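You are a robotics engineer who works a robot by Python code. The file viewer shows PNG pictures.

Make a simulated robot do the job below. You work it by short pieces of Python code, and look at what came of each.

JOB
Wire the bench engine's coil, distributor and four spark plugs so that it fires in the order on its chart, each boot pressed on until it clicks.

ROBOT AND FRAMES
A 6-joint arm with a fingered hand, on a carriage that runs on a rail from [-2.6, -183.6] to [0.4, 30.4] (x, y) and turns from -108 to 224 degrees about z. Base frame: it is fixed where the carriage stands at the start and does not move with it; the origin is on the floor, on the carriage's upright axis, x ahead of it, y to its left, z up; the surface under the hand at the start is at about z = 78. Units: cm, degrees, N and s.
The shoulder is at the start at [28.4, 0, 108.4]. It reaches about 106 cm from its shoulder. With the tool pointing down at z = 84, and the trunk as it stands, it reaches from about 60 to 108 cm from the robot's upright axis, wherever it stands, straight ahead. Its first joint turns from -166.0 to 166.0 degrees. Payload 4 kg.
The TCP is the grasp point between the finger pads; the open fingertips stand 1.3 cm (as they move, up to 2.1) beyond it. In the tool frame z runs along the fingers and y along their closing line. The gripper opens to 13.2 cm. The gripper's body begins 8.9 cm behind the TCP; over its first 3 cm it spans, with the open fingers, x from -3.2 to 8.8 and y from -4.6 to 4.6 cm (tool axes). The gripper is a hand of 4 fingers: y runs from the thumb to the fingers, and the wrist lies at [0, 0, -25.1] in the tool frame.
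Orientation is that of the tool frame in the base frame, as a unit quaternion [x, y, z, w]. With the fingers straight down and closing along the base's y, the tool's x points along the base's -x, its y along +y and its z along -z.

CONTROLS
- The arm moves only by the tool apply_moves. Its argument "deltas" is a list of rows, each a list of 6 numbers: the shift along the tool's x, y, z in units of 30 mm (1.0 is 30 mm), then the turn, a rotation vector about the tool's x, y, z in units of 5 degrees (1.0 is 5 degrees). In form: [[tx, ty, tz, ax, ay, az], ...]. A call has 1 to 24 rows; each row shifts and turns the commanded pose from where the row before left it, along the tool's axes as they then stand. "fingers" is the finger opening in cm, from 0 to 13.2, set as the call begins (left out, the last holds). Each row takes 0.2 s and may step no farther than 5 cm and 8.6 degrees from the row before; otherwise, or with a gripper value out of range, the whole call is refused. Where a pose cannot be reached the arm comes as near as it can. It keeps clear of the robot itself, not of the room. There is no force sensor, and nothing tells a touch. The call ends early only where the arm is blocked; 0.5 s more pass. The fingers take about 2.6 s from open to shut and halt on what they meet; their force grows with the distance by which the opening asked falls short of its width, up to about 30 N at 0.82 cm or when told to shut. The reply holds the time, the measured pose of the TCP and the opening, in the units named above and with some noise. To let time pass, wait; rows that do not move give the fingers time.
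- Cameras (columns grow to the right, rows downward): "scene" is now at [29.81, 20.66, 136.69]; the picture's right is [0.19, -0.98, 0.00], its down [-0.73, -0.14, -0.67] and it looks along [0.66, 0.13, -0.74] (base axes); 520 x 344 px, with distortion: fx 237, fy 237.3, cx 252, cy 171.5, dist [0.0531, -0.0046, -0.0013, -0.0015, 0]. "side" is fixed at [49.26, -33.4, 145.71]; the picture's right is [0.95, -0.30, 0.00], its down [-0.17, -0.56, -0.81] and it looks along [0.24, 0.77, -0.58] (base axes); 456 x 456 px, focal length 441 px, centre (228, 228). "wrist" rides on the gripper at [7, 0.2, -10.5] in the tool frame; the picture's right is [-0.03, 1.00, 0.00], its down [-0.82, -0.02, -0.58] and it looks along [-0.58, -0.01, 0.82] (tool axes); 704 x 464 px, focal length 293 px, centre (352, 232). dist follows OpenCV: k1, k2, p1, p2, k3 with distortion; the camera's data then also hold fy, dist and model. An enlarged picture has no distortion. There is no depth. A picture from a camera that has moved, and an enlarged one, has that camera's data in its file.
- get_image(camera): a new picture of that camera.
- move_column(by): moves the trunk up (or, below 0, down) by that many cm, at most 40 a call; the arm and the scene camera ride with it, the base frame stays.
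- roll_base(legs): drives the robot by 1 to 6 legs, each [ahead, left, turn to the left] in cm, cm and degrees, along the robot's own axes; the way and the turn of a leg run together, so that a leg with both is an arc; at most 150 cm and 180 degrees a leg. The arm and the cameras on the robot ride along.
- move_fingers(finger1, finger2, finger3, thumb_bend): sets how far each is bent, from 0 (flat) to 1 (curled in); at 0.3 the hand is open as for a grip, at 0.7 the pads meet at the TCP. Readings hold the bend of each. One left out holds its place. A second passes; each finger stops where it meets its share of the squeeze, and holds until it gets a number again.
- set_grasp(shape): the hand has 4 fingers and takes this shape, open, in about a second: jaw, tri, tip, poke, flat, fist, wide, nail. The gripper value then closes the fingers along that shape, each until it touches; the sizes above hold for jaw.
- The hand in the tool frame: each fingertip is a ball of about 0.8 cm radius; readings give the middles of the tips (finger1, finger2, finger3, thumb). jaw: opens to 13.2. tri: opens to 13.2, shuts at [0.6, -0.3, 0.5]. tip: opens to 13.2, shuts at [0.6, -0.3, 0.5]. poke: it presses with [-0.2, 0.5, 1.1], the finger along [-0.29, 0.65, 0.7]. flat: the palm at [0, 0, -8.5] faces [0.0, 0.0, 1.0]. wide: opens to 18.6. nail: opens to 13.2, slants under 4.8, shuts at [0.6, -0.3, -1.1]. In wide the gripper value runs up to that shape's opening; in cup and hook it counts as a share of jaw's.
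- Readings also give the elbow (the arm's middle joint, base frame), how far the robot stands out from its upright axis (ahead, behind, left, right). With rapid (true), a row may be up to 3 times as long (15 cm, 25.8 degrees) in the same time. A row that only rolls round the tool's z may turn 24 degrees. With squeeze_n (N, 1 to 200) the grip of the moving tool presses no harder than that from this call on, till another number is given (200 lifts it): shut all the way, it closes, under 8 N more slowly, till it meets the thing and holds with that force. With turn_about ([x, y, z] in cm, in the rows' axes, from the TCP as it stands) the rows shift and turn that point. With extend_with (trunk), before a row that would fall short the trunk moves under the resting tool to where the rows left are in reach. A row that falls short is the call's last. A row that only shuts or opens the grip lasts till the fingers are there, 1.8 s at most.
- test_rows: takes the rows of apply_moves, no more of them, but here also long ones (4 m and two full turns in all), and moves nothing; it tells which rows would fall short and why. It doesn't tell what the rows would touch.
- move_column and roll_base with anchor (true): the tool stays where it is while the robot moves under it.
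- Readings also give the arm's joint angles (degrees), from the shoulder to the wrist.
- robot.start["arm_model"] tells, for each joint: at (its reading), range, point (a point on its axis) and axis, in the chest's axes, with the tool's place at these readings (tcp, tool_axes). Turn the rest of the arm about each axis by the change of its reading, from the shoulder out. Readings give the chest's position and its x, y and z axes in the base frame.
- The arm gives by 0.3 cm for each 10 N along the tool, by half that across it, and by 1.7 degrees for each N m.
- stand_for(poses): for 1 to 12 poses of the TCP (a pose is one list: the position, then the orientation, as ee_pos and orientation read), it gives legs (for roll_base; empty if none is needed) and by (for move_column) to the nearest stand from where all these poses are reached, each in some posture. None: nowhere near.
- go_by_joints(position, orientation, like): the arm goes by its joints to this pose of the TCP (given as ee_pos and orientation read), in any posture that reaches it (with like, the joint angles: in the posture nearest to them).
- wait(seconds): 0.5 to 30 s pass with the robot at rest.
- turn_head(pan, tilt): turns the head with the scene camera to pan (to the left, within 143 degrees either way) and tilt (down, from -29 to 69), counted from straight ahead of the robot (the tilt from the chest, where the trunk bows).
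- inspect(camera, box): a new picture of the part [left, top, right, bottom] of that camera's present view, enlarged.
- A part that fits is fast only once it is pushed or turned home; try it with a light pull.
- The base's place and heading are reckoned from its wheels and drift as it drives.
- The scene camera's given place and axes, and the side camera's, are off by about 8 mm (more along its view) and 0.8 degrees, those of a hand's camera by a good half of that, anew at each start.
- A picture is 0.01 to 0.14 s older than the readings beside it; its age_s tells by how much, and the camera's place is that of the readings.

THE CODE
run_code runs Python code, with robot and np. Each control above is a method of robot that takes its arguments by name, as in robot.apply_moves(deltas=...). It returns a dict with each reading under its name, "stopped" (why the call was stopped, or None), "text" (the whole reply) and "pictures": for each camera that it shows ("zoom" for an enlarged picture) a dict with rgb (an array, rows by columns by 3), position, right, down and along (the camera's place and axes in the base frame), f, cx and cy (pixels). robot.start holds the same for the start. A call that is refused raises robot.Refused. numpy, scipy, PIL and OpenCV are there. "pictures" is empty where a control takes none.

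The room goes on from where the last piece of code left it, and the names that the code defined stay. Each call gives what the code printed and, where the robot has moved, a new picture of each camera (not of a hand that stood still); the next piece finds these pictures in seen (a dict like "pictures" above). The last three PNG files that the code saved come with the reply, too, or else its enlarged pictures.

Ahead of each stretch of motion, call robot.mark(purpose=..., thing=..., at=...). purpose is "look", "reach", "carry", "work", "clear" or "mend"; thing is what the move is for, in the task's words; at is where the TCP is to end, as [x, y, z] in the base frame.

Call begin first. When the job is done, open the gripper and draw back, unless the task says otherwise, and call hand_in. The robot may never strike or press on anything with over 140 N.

Request:
begin()

```text
The code runs in /workdir/runs/start0.
t: 0.0
ee_pos: [56.37, 49.2, 115.84]
orientation: [-0.001, 1.0, -0.001, 0.0]
width: 13.17
shape: jaw
bend: [0.3, 0.3, 0.3, 0.3]
fingertips: [[1.74, 7.46, 0.47], [-1.84, 7.38, 0.49], [-1.86, -7.41, 0.53], [1.75, -7.32, 0.46]]
joint angles: [-60.4, 21.6, 0.0, 82.7, 0.0, 75.8, -29.6]
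elbow: [37.89, 16.74, 146.33]
trunk travel left (down, up): [-40.0, 22.8]
robot x, y, heading: [-0.1, 0.13, -0.1]
stands out: [61.8, 30.0, 57.6, 206.8]
chest position: [28.32, 0.05, 108.43]
chest axes: [[1.0, 0.0, 0.0], [0.0, 1.0, 0.0], [0.0, 0.0, 1.0]]
head pan, tilt: [11.2, 47.8]
at 0 s; pictures: scene, wrist, side
```

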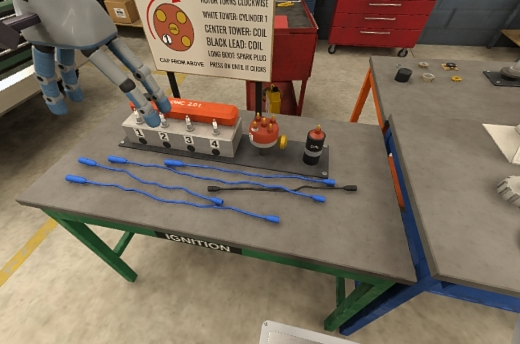

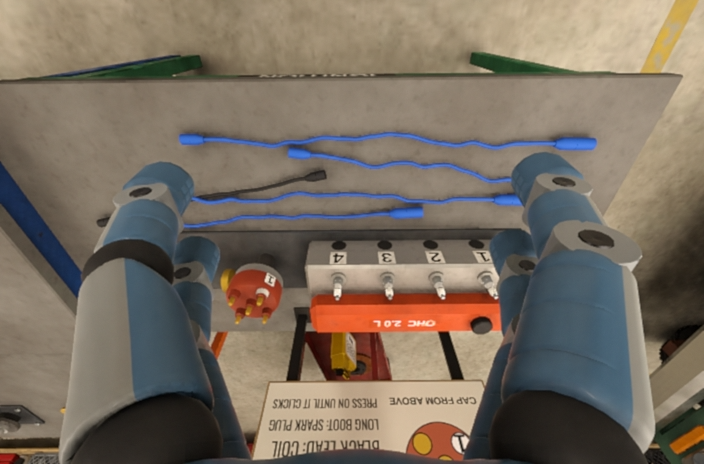

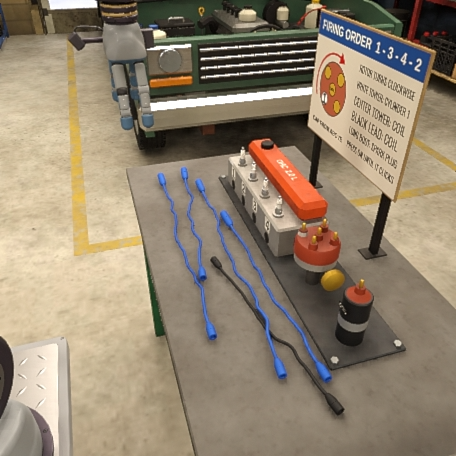

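```python
print(robot.start.keys())
for k,v in robot.start.items():
    if k not in ('pictures','text'): print(k, v)
for c,p in robot.start['pictures'].items():
    print(c, {k:v for k,v in p.items() if k!='rgb'})
r=robot.inspect(camera='side', box=[300,0,450,200])
r=robot.inspect(camera='side', box=[270,200,390,350])
r=robot.inspect(camera='scene', box=[235,100,345,180])
```

```text
dict_keys(['stopped', 'text', 't', 'ee_pos', 'orientation', 'width', 'shape', 'bend', 'fingertips', 'joint angles', 'elbow', 'trunk travel left (down, up)', 'robot x, y, heading', 'stands out', 'chest position', 'chest axes', 'head pan, tilt', 'pictures', 'arm_model'])
stopped None
t 0.0
ee_pos [56.37, 49.2, 115.84]
orientation [-0.001, 1.0, -0.001, 0.0]
width 13.17
shape jaw
bend [0.3, 0.3, 0.3, 0.3]
fingertips [[1.74, 7.46, 0.47], [-1.84, 7.38, 0.49], [-1.86, -7.41, 0.53], [1.75, -7.32, 0.46]]
joint angles [-60.4, 21.6, 0.0, 82.7, 0.0, 75.8, -29.6]
elbow [37.89, 16.74, 146.33]
trunk travel left (down, up) [-40.0, 22.8]
robot x, y, heading [-0.1, 0.13, -0.1]
stands out [61.8, 30.0, 57.6, 206.8]
chest position [28.32, 0.05, 108.43]
chest axes [[1.0, 0.0, 0.0], [0.0, 1.0, 0.0], [0.0, 0.0, 1.0]]
head pan, tilt [11.2, 47.8]
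arm_model {'at': [-60.45, 21.58, 0.0, 82.71, 0.0, 75.81, -29.62], 'range': [[-164.0, 164.0], [-84.0, 118.0], [0.0, 0.0], [2.0, 147.0], [-164.0, 164.0], [-115.0, 115.0], [-172.0, 172.0]], 'point': [[0.0, 0.0, -16.25], [0.0, 0.0, 0.0], [2.31, 4.07, 11.83], [9.53, 16.81, 37.95], [15.77, 27.81, 38.86], [27.99, 49.36, 32.55], [27.98, 49.35, 25.55]], 'axis': [[0.0, 0.0, -1.0], [-0.8699, 0.4932, 0.0], [0.0, 0.0, 0.0], [-0.8699, 0.4932, 0.0], [0.478, 0.843, -0.2469], [-0.8699, 0.4933, 0.0001], [-0.0009, -0.0015, -1.0]], 'slides': [False, False, False, False, False, False, False], 'tcp': [27.97, 49.32, 7.42], 'tool_axes': [[-1.0, -0.0011, 0.0009], [-0.0011, 1.0, -0.0015], [-0.0009, -0.0015, -1.0]]}
scene {'position': array([ 29.81,  20.66, 136.69]), 'right': array([ 0.194, -0.981,  0.   ]), 'down': array([-0.7264, -0.1436, -0.6721]), 'along': array([ 0.6593,  0.1304, -0.7405]), 'f': 237.0, 'cx': 252.0, 'cy': 171.5, 'fy': 237.3, 'dist': array([ 0.0531, -0.0046, -0.0013, -0.0015,  0.    ]), 'model': 'radial', 'age_s': 0.103}
wrist {'position': array([ 49.59,  49.56, 126.28]), 'right': array([ 0.0225,  0.9997, -0.0027]), 'down': array([ 0.8172, -0.0168,  0.5761]), 'along': array([ 0.5759, -0.0152, -0.8174]), 'f': 292.9, 'cx': 352.0, 'cy': 232.0, 'age_s': 0.126}
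side {'position': array([ 49.26, -33.4 , 145.71]), 'right': array([ 0.955 , -0.2966,  0.    ]), 'down': array([-0.1735, -0.5586, -0.8111]), 'along': array([ 0.2405,  0.7746, -0.5849]), 'f': 441.2, 'cx': 228.0, 'cy': 228.0, 'age_s': 0.1}
at 0 s; pictures: 002_zoom.png, 003_zoom.png, 004_zoom.png
```

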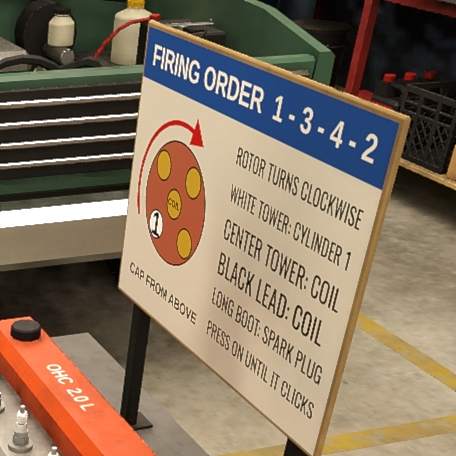

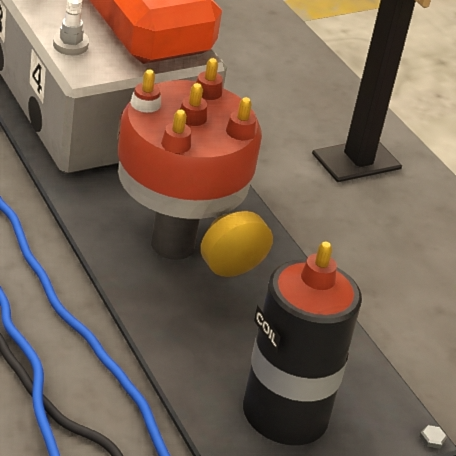

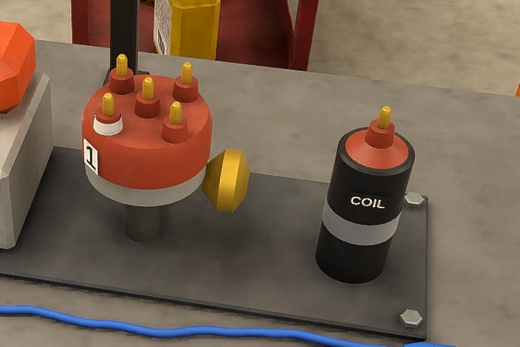

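```python
r=robot.inspect(camera='scene', box=[50,130,200,230])
print({k:v for k,v in r['pictures']['zoom'].items() if k!='rgb'}, r['pictures']['zoom']['rgb'].shape)
r=robot.inspect(camera='scene', box=[200,140,370,240])
r=robot.inspect(camera='scene', box=[115,85,245,170])
```

```text
{'position': array([ 29.81,  20.66, 136.69]), 'right': array([ 0.194, -0.981,  0.   ]), 'down': array([-0.7264, -0.1436, -0.6721]), 'along': array([ 0.6593,  0.1304, -0.7405]), 'f': 827.2, 'cx': 689.9, 'cy': 143.8, 'age_s': 0.103} (347, 520, 3)
at 0 s; pictures: 005_zoom.png, 006_zoom.png, 007_zoom.png
```

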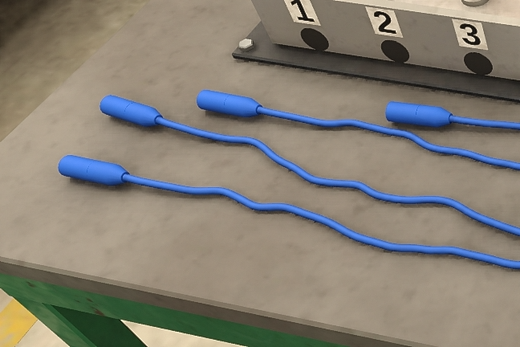

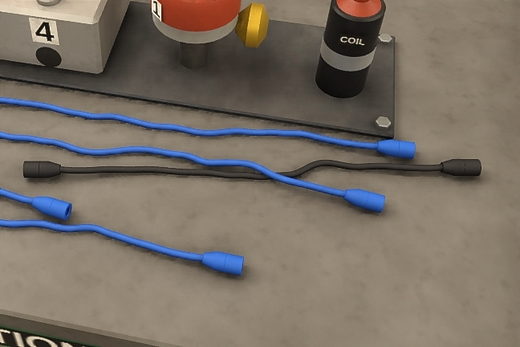

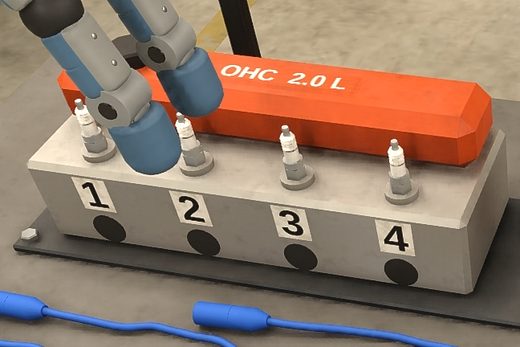

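```python
r=robot.inspect(camera='side', box=[140,140,300,300])
r=robot.inspect(camera='side', box=[190,260,360,430])
r=robot.inspect(camera='wrist', box=[170,110,620,350])
```

```text
at 0 s; pictures: 008_zoom.png, 009_zoom.png, 010_zoom.png
```

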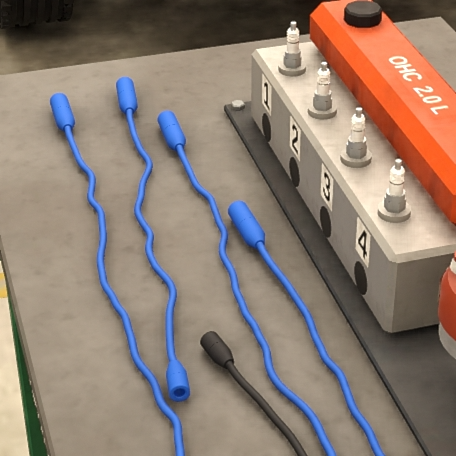

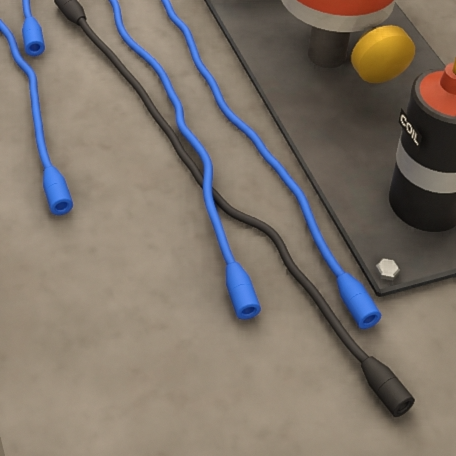

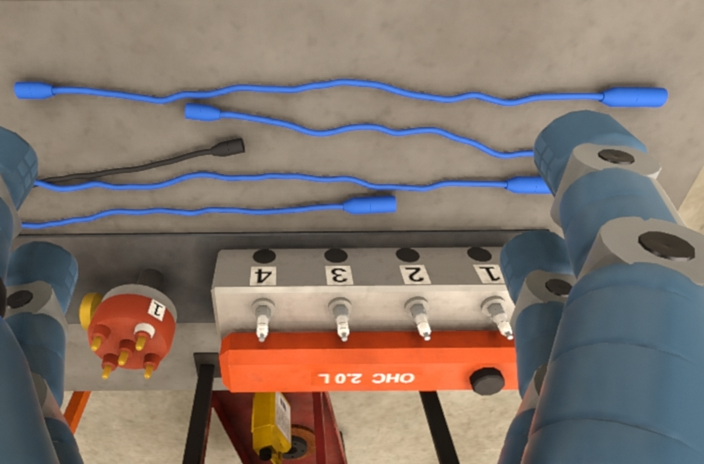

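```python
import cv2
from PIL import Image
from scipy.spatial.transform import Rotation as Rot
def ray(p,u,v):
    if 'dist' in p and p['dist'] is not None:
        K=np.array([[p['f'],0,p['cx']],[0,p.get('fy',p['f']),p['cy']],[0,0,1]])
        x,y=cv2.undistortPoints(np.array([[[u,v]]],float),K,np.array(p['dist'],float))[0,0]
    else:
        x=(u-p['cx'])/p['f']; y=(v-p['cy'])/p['f']
    d=x*np.array(p['right'])+y*np.array(p['down'])+np.array(p['along'])
    return np.array(p['position'],float), d/np.linalg.norm(d)
def onz(p,u,v,z):
    o,d=ray(p,u,v); return o+d*(z-o[2])/d[2]
def tri(rays):
    A=np.zeros((3,3));b=np.zeros(3)
    for o,d in rays:
        M=np.eye(3)-np.outer(d,d);A+=M;b+=M@o
    X=np.linalg.solve(A,b)
    return X,[round(float(np.linalg.norm((np.eye(3)-np.outer(d,d))@(X-o))),2) for o,d in rays]
def proj(p,X):
    v=np.array(X,float)-p['position']
    x=v@p['right']/(v@p['along']); y=v@p['down']/(v@p['along'])
    if 'dist' in p and p['dist'] is not None:
        k1,k2,p1,p2,k3=p['dist']; r2=x*x+y*y; s=1+k1*r2+k2*r2*r2+k3*r2**3
        x,y=x*s+2*p1*x*y+p2*(r2+2*x*x), y*s+p1*(r2+2*y*y)+2*p2*x*y
    return np.array([p['cx']+p['f']*x,p['cy']+p.get('fy',p['f'])*y])
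def zoom(cam,box):
    return robot.inspect(camera=cam,box=[int(b) for b in box])['pictures']['zoom']
def grid(p,name,scale=2,step=50):
    im=cv2.resize(np.ascontiguousarray(p['rgb']),None,fx=scale,fy=scale,interpolation=cv2.INTER_CUBIC)
    H,W=p['rgb'].shape[:2]
    for x in range(0,W,step):
        for y in range(0,H,step):
            cv2.drawMarker(im,(int((x+.5)*scale),int((y+.5)*scale)),(0,255,0),cv2.MARKER_CROSS,6,1)
        cv2.putText(im,str(x),(x*scale+2,12),0,0.4,(255,255,0),1)
    for y in range(0,H,step): cv2.putText(im,str(y),(2,y*scale+12),0,0.4,(255,255,0),1)
    Image.fromarray(im).save(name)
Z={}
Z['sc_d']=zoom('scene',[243,108,333,168])
Z['si_d']=zoom('side',[290,215,380,305])
Z['wr_d']=zoom('wrist',[200,250,320,335])
for k in ['sc_d','si_d','wr_d']: grid(Z[k],k+'.png')
```

```text
at 0 s; pictures: sc_d.png, si_d.png, wr_d.png
```

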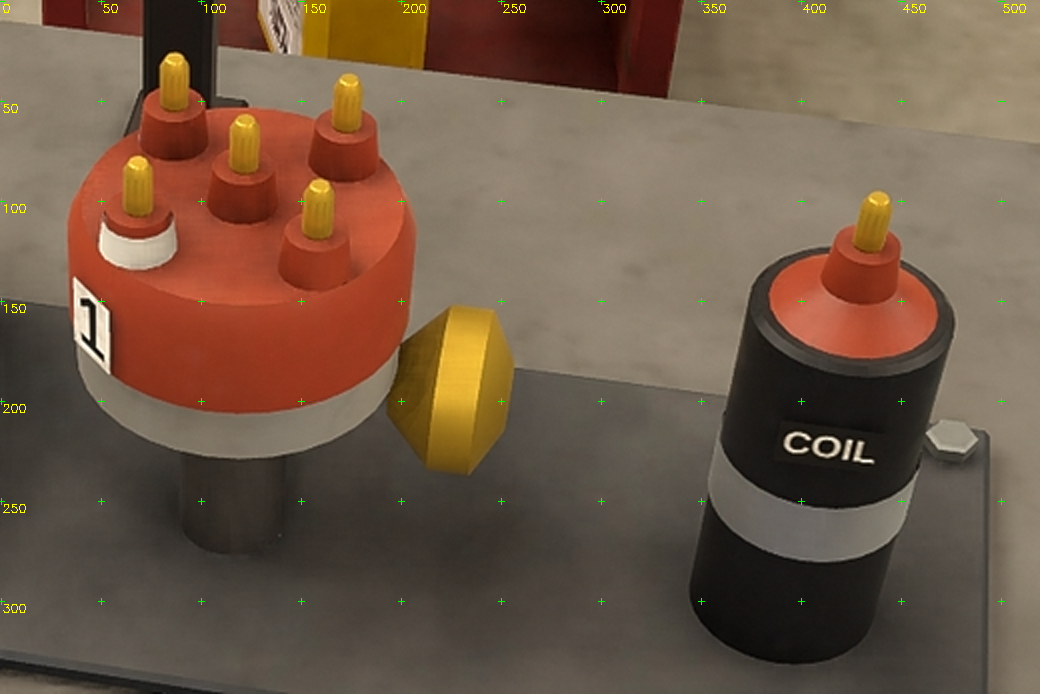

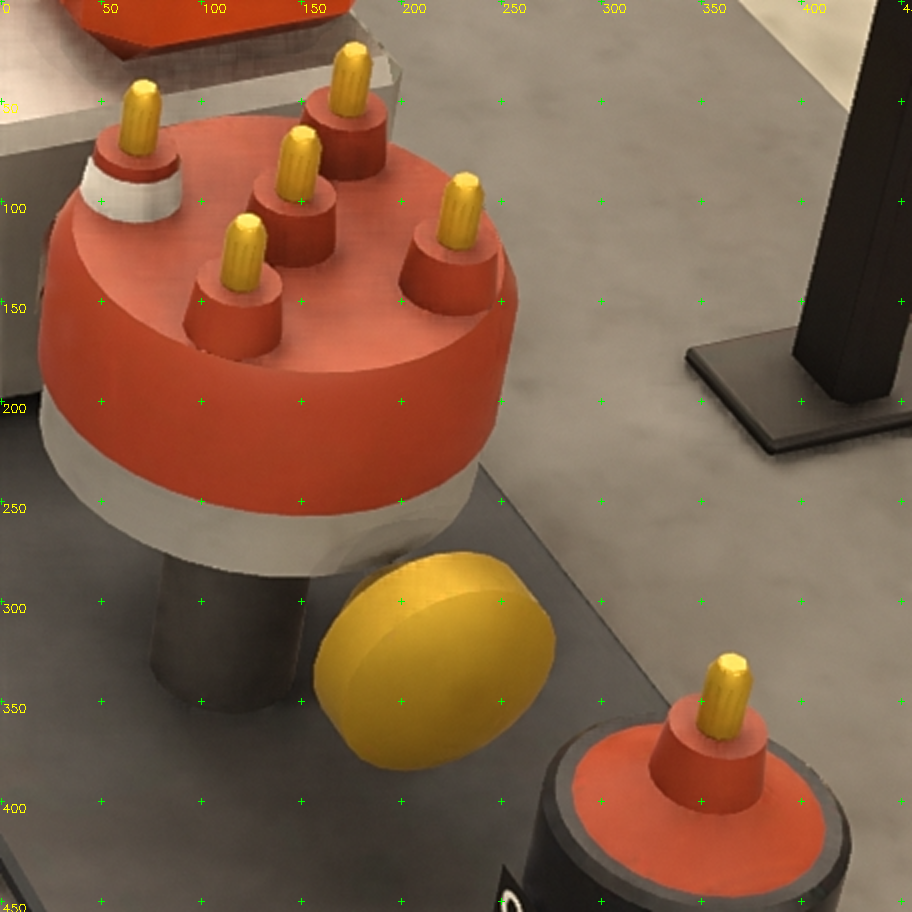

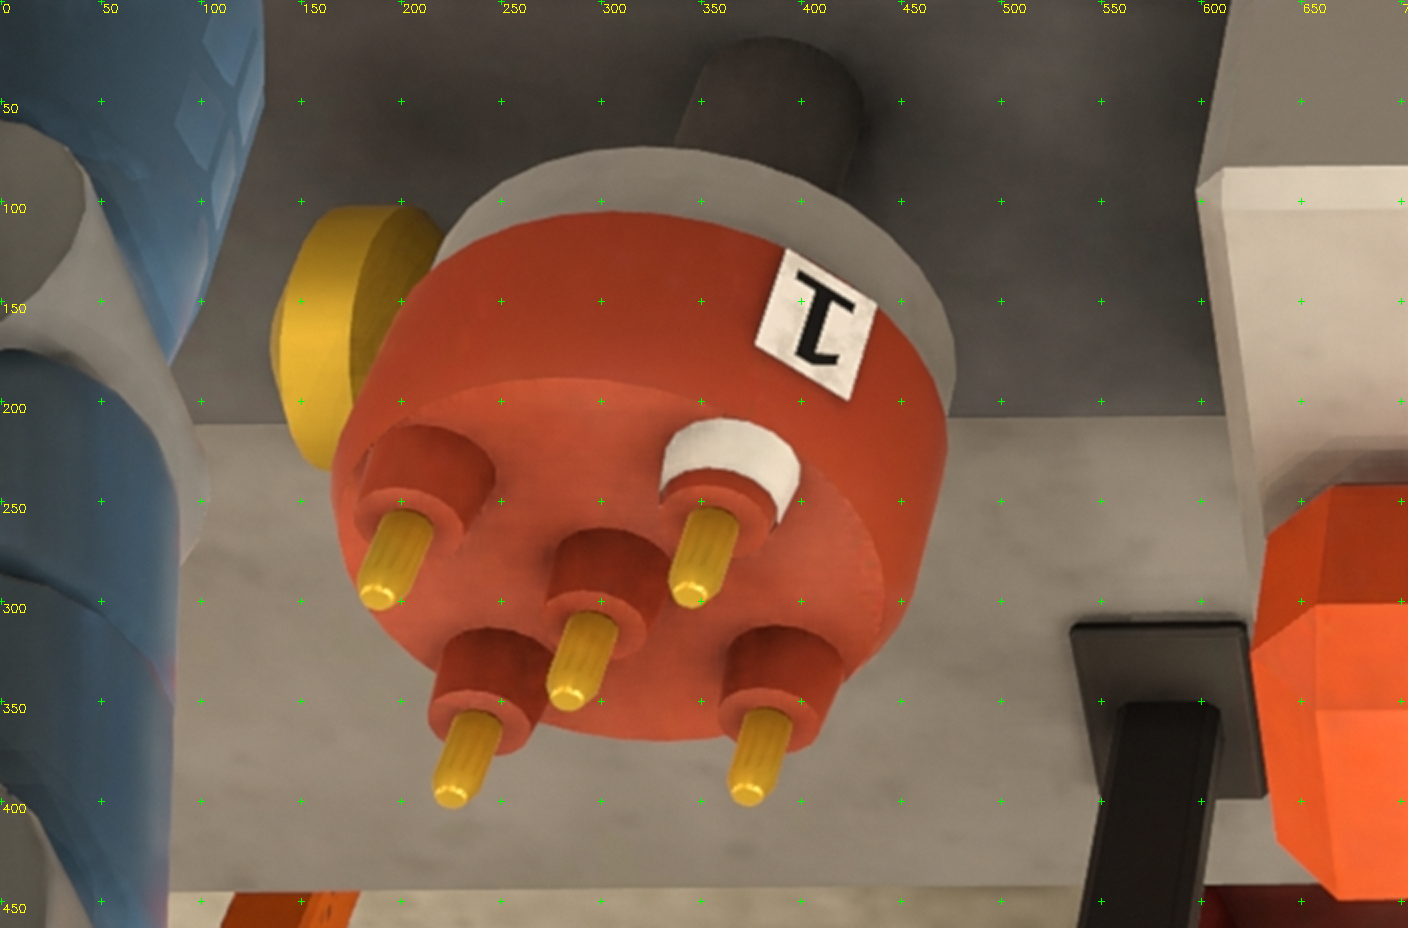

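```python
Z['sc_p']=zoom('scene',[125,95,235,168])
Z['si_p']=zoom('side',[215,135,315,235])
Z['wr_p']=zoom('wrist',[315,225,515,330])
for k in ['sc_p','si_p','wr_p']: grid(Z[k],k+'.png')
```

```text
at 0 s; pictures: sc_p.png, si_p.png, wr_p.png
```

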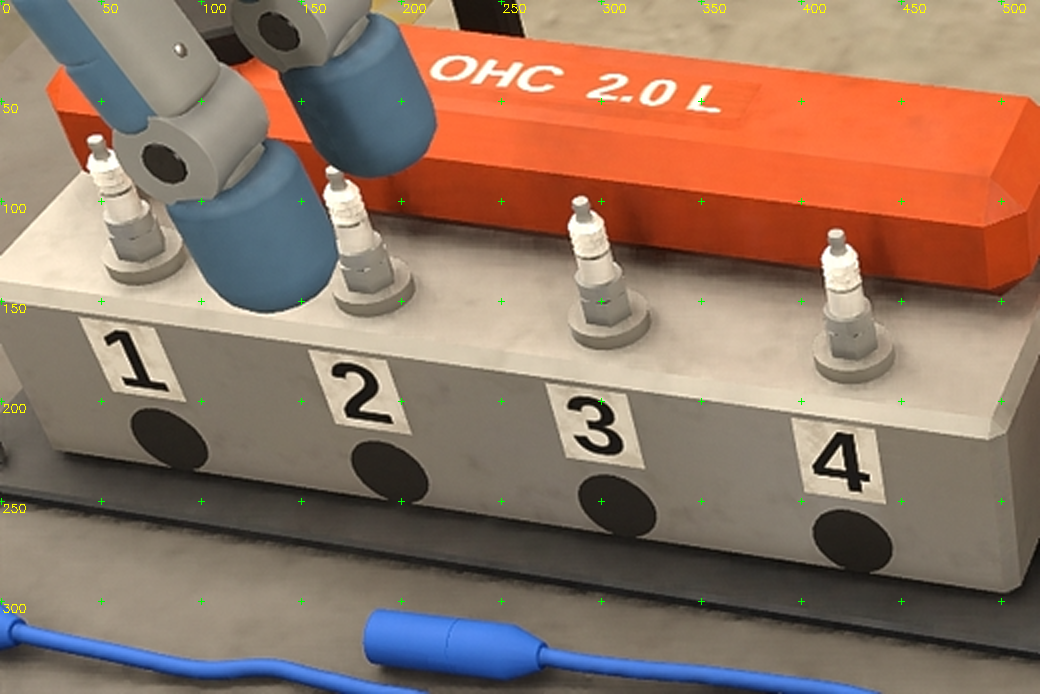

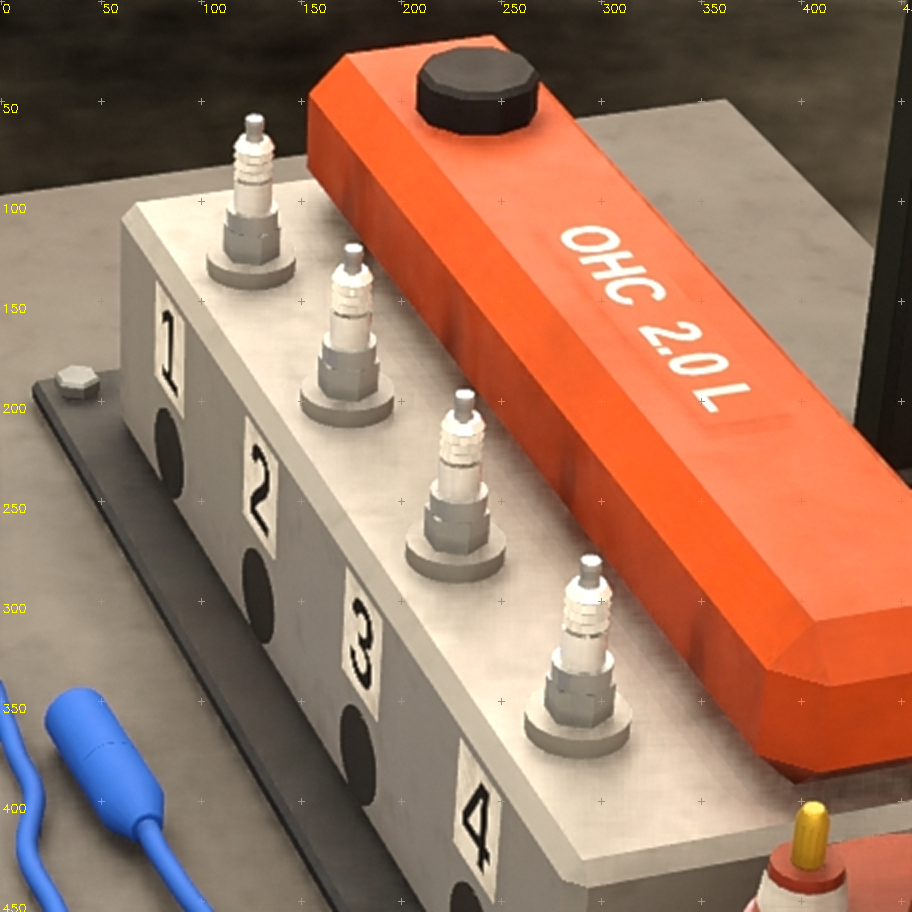

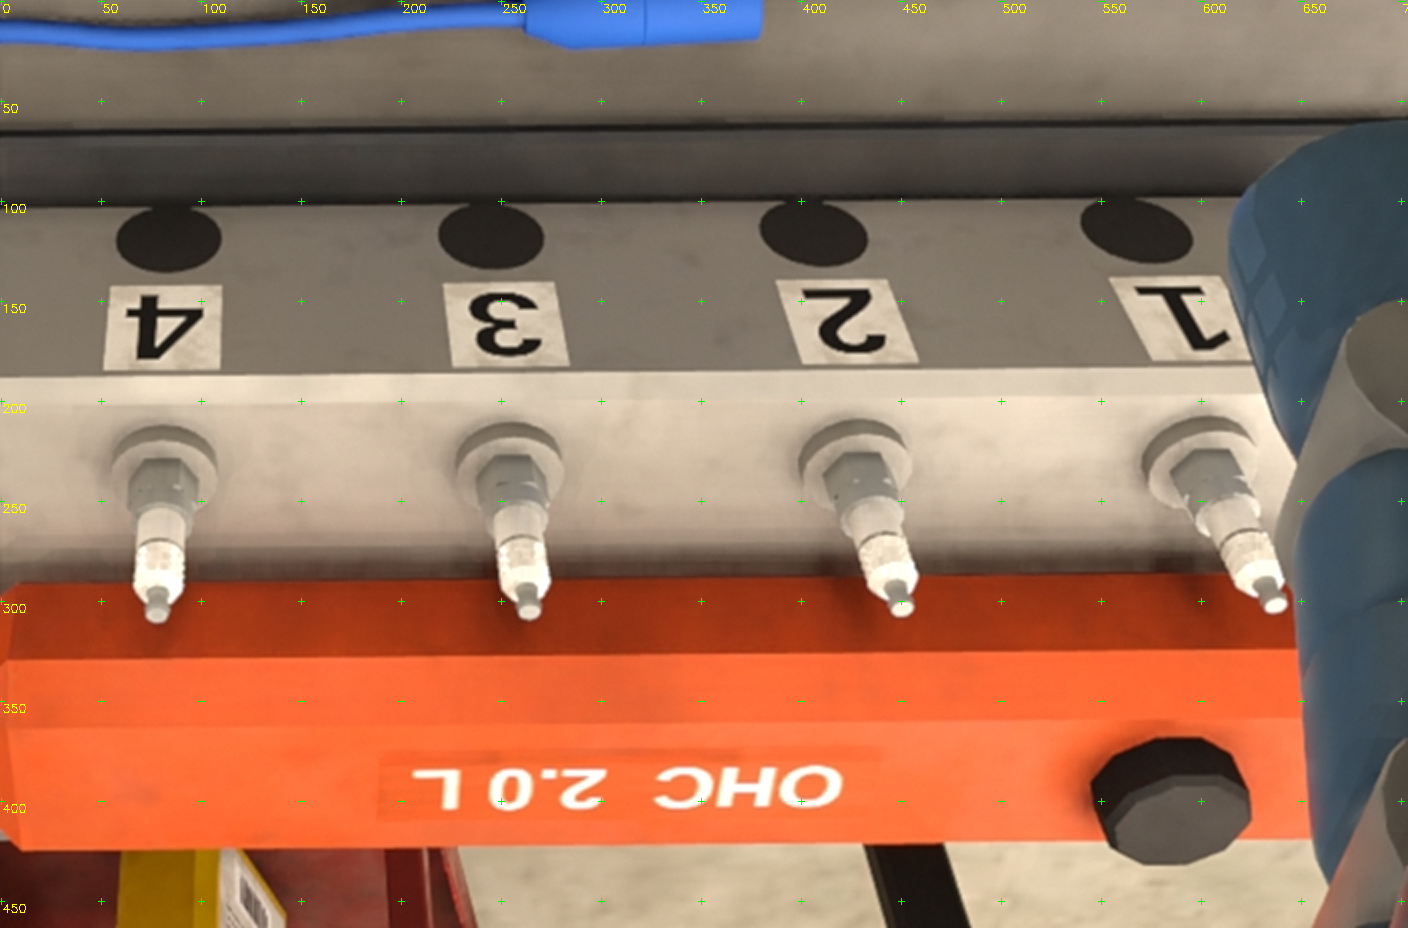

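```python
def h(u,v,s=2): return ((u+.5)/s-.5,(v+.5)/s-.5)
OBS={
'T1':{'sc_d':(138,161),'si_d':(144,87),'wr_d':(690,594)},
'T3':{'sc_d':(175,58),'si_d':(354,49),'wr_d':(748,793)},
'TC':{'sc_d':(245,120),'si_d':(302,133),'wr_d':(567,697)},
'T4':{'sc_d':(349,80),'si_d':(466,180),'wr_d':(451,796)},
'T2':{'sc_d':(320,185),'si_d':(248,221),'wr_d':(377,597)},
'CO':{'sc_d':(878,197),'si_d':(732,662)},
'P1':{'sc_p':(96,139),'si_p':(254,119),'wr_p':(1275,604)},
'P2':{'sc_p':(333,170),'si_p':(353,248),'wr_p':(902,608)},
'P3':{'sc_p':(581,201),'si_p':(464,395),'wr_p':(529,611)},
'P4':{'sc_p':(836,234),'si_p':(591,561),'wr_p':(157,614)},
}
for n,o in OBS.items():
    X,res=tri([ray(Z[k],*h(*uv)) for k,uv in o.items()]); print(n,X.round(2),res)
Z['sc_l']=zoom('scene',[58,140,148,200])
Z['si_l']=zoom('side',[150,155,240,245])
Z['wr_l']=zoom('wrist',[480,120,620,215])
for k in ['sc_l','si_l','wr_l']: grid(Z[k],k+'.png')
```

```text
T1 [86.78 32.28 93.78] [1.31, 0.78, 0.93]
T3 [91.45 32.21 93.81] [1.36, 0.78, 0.97]
TC [89.09 29.87 93.79] [1.3, 0.77, 0.94]
T4 [91.42 27.46 93.8 ] [1.31, 0.76, 0.95]
T2 [86.74 27.52 93.78] [1.27, 0.77, 0.92]
CO [87.35 12.63 95.34] [0.3, 0.3]
P1 [86.47 70.99 93.27] [1.39, 0.66, 1.1]
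P2 [86.67 62.58 93.02] [1.39, 0.7, 1.04]
P3 [86.79 53.93 92.84] [1.41, 0.77, 1.02]
P4 [86.84 45.19 92.72] [1.37, 0.78, 0.97]
at 0 s; pictures: sc_l.png, si_l.png, wr_l.png
```

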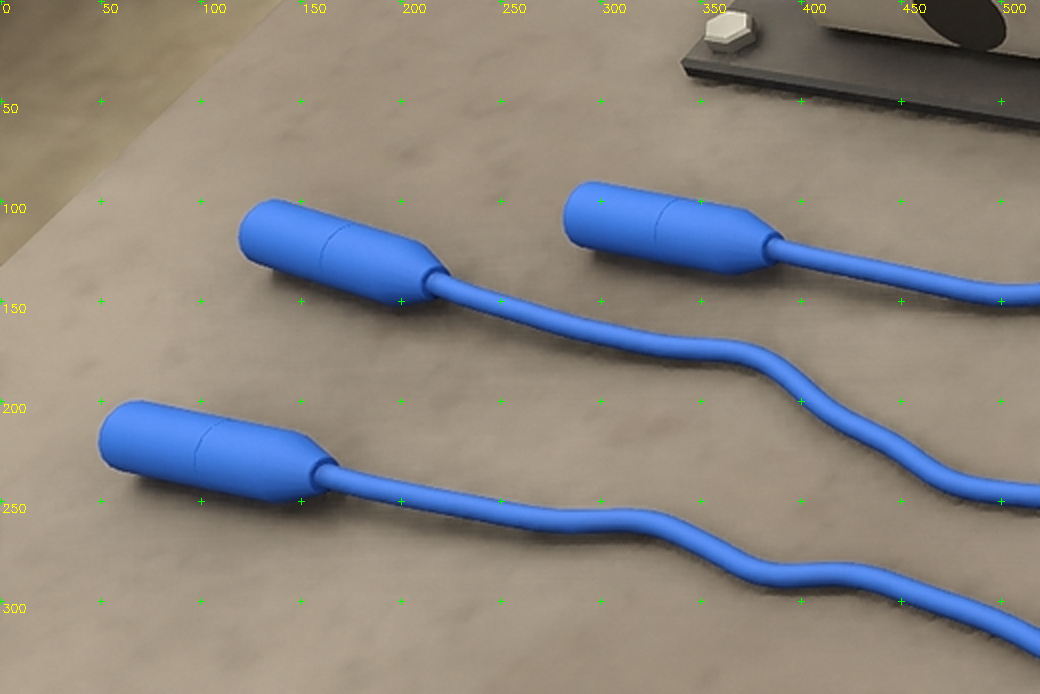

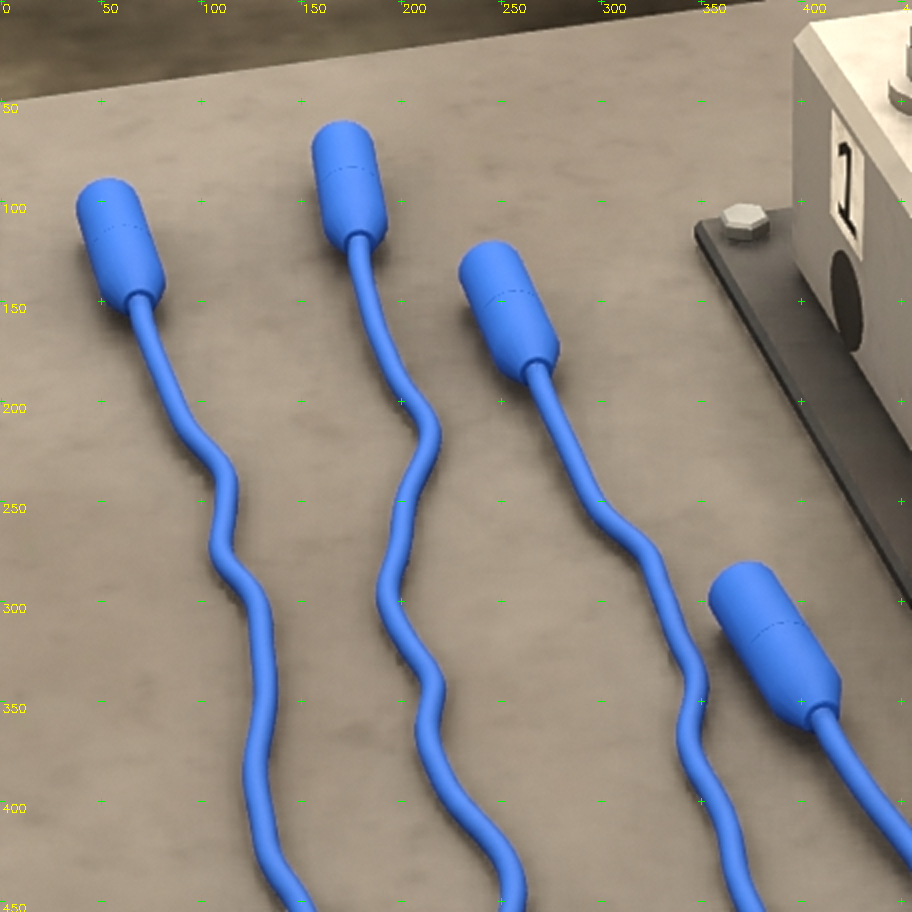

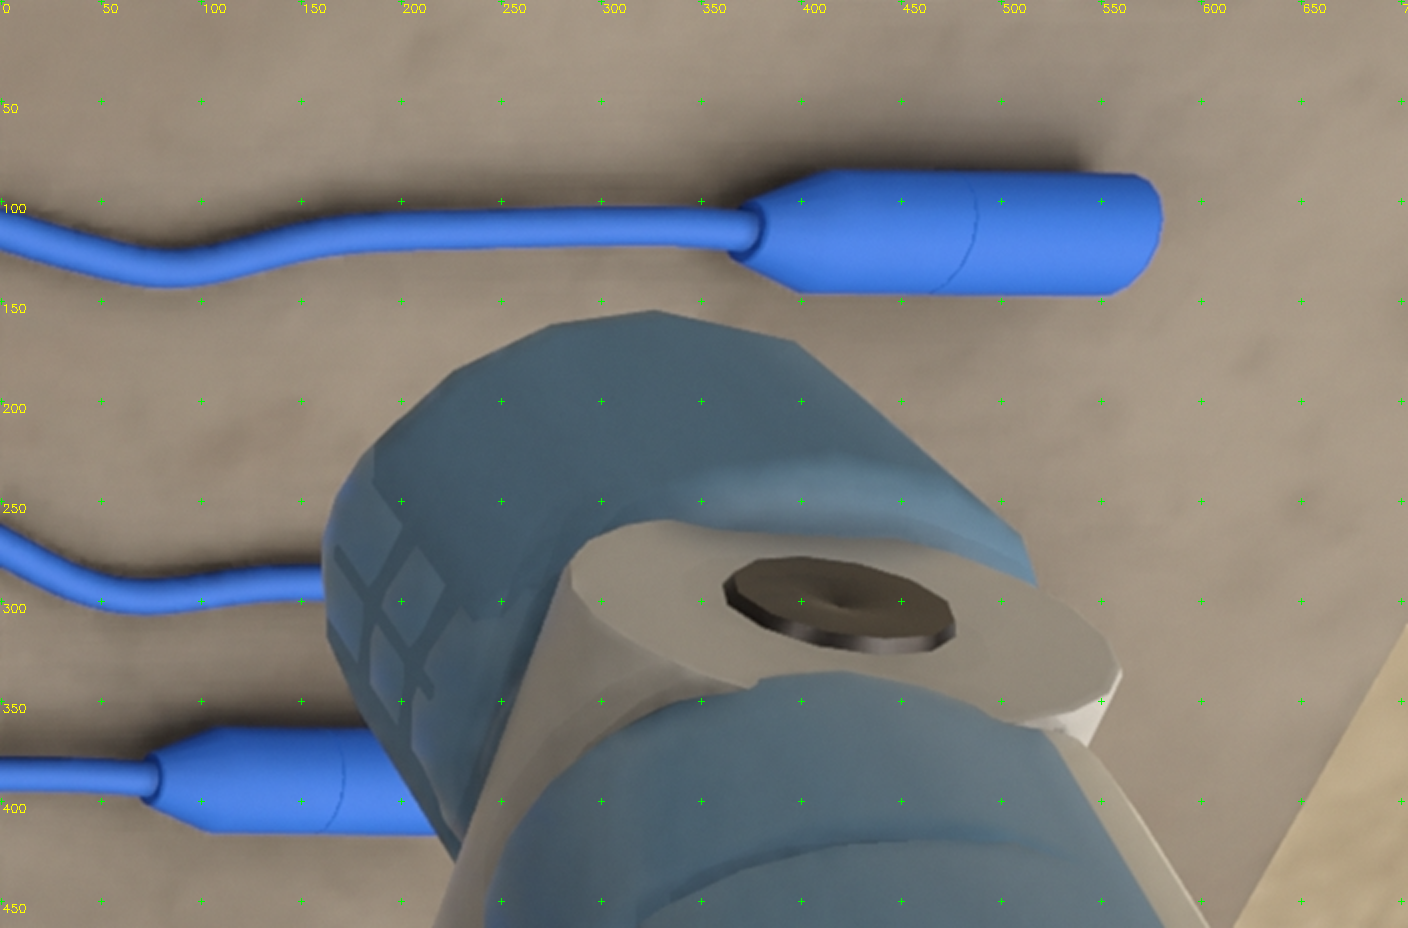

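```python
Z['sc_s']=zoom('scene',[195,160,295,228])
Z['sc_s2']=zoom('scene',[275,150,365,210])
Z['si_s']=zoom('side',[185,245,285,345])
Z['si_s2']=zoom('side',[260,320,360,420])
Z['wr_s']=zoom('wrist',[170,115,340,228])
for k in ['sc_s','sc_s2','si_s']: grid(Z[k],k+'.png')
```

```text
at 0 s; pictures: sc_s.png, sc_s2.png, si_s.png
```

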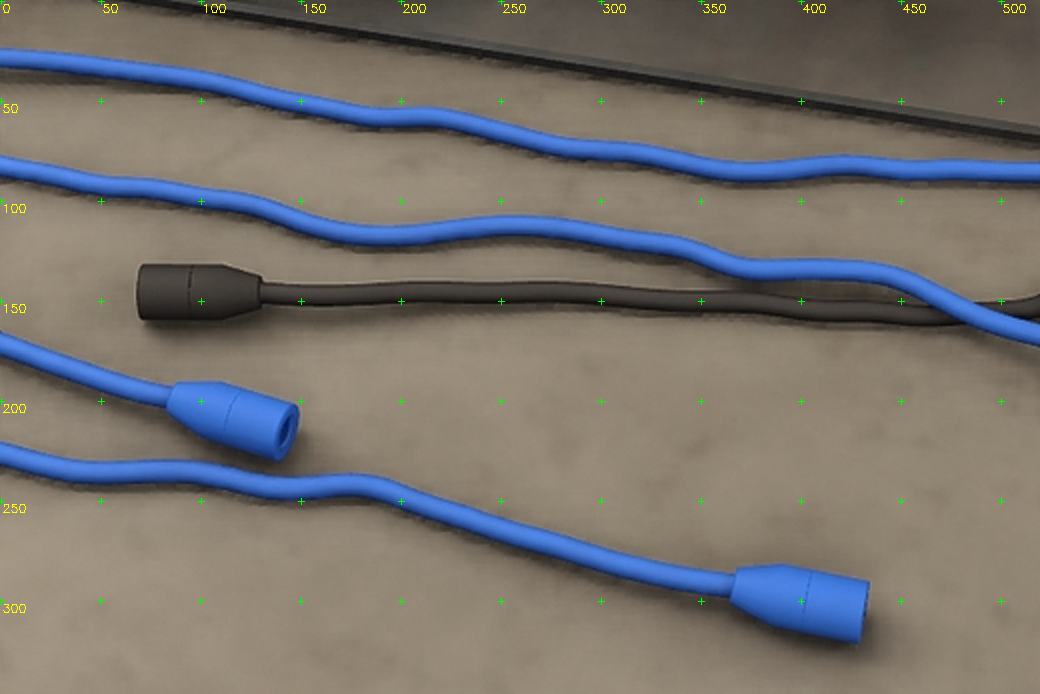

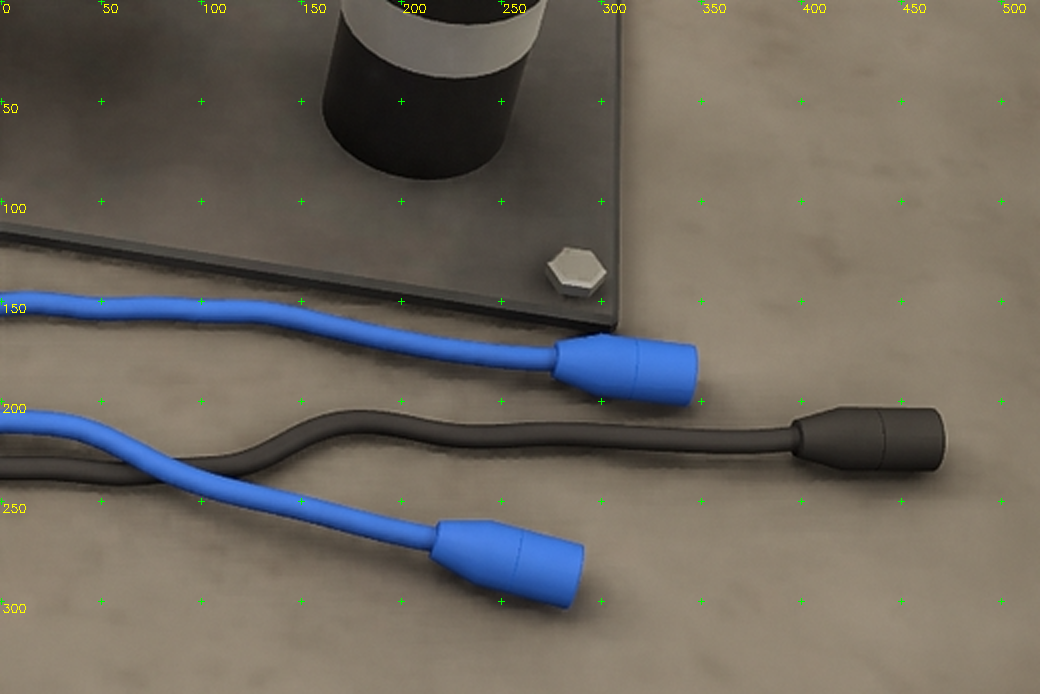

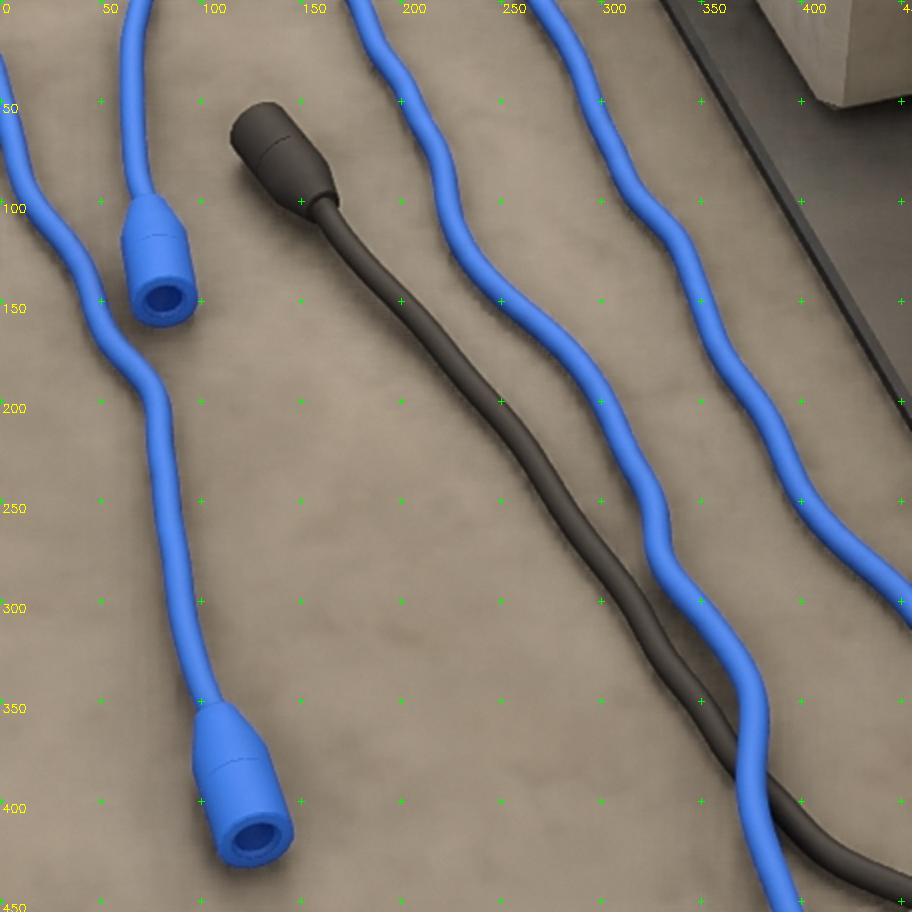

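```python
Z['si_h']=zoom('side',[60,0,200,140])
for k in ['si_s2','wr_s','si_h']: grid(Z[k],k+'.png')
```

```text
at 0 s; pictures: si_s2.png, wr_s.png, si_h.png
```

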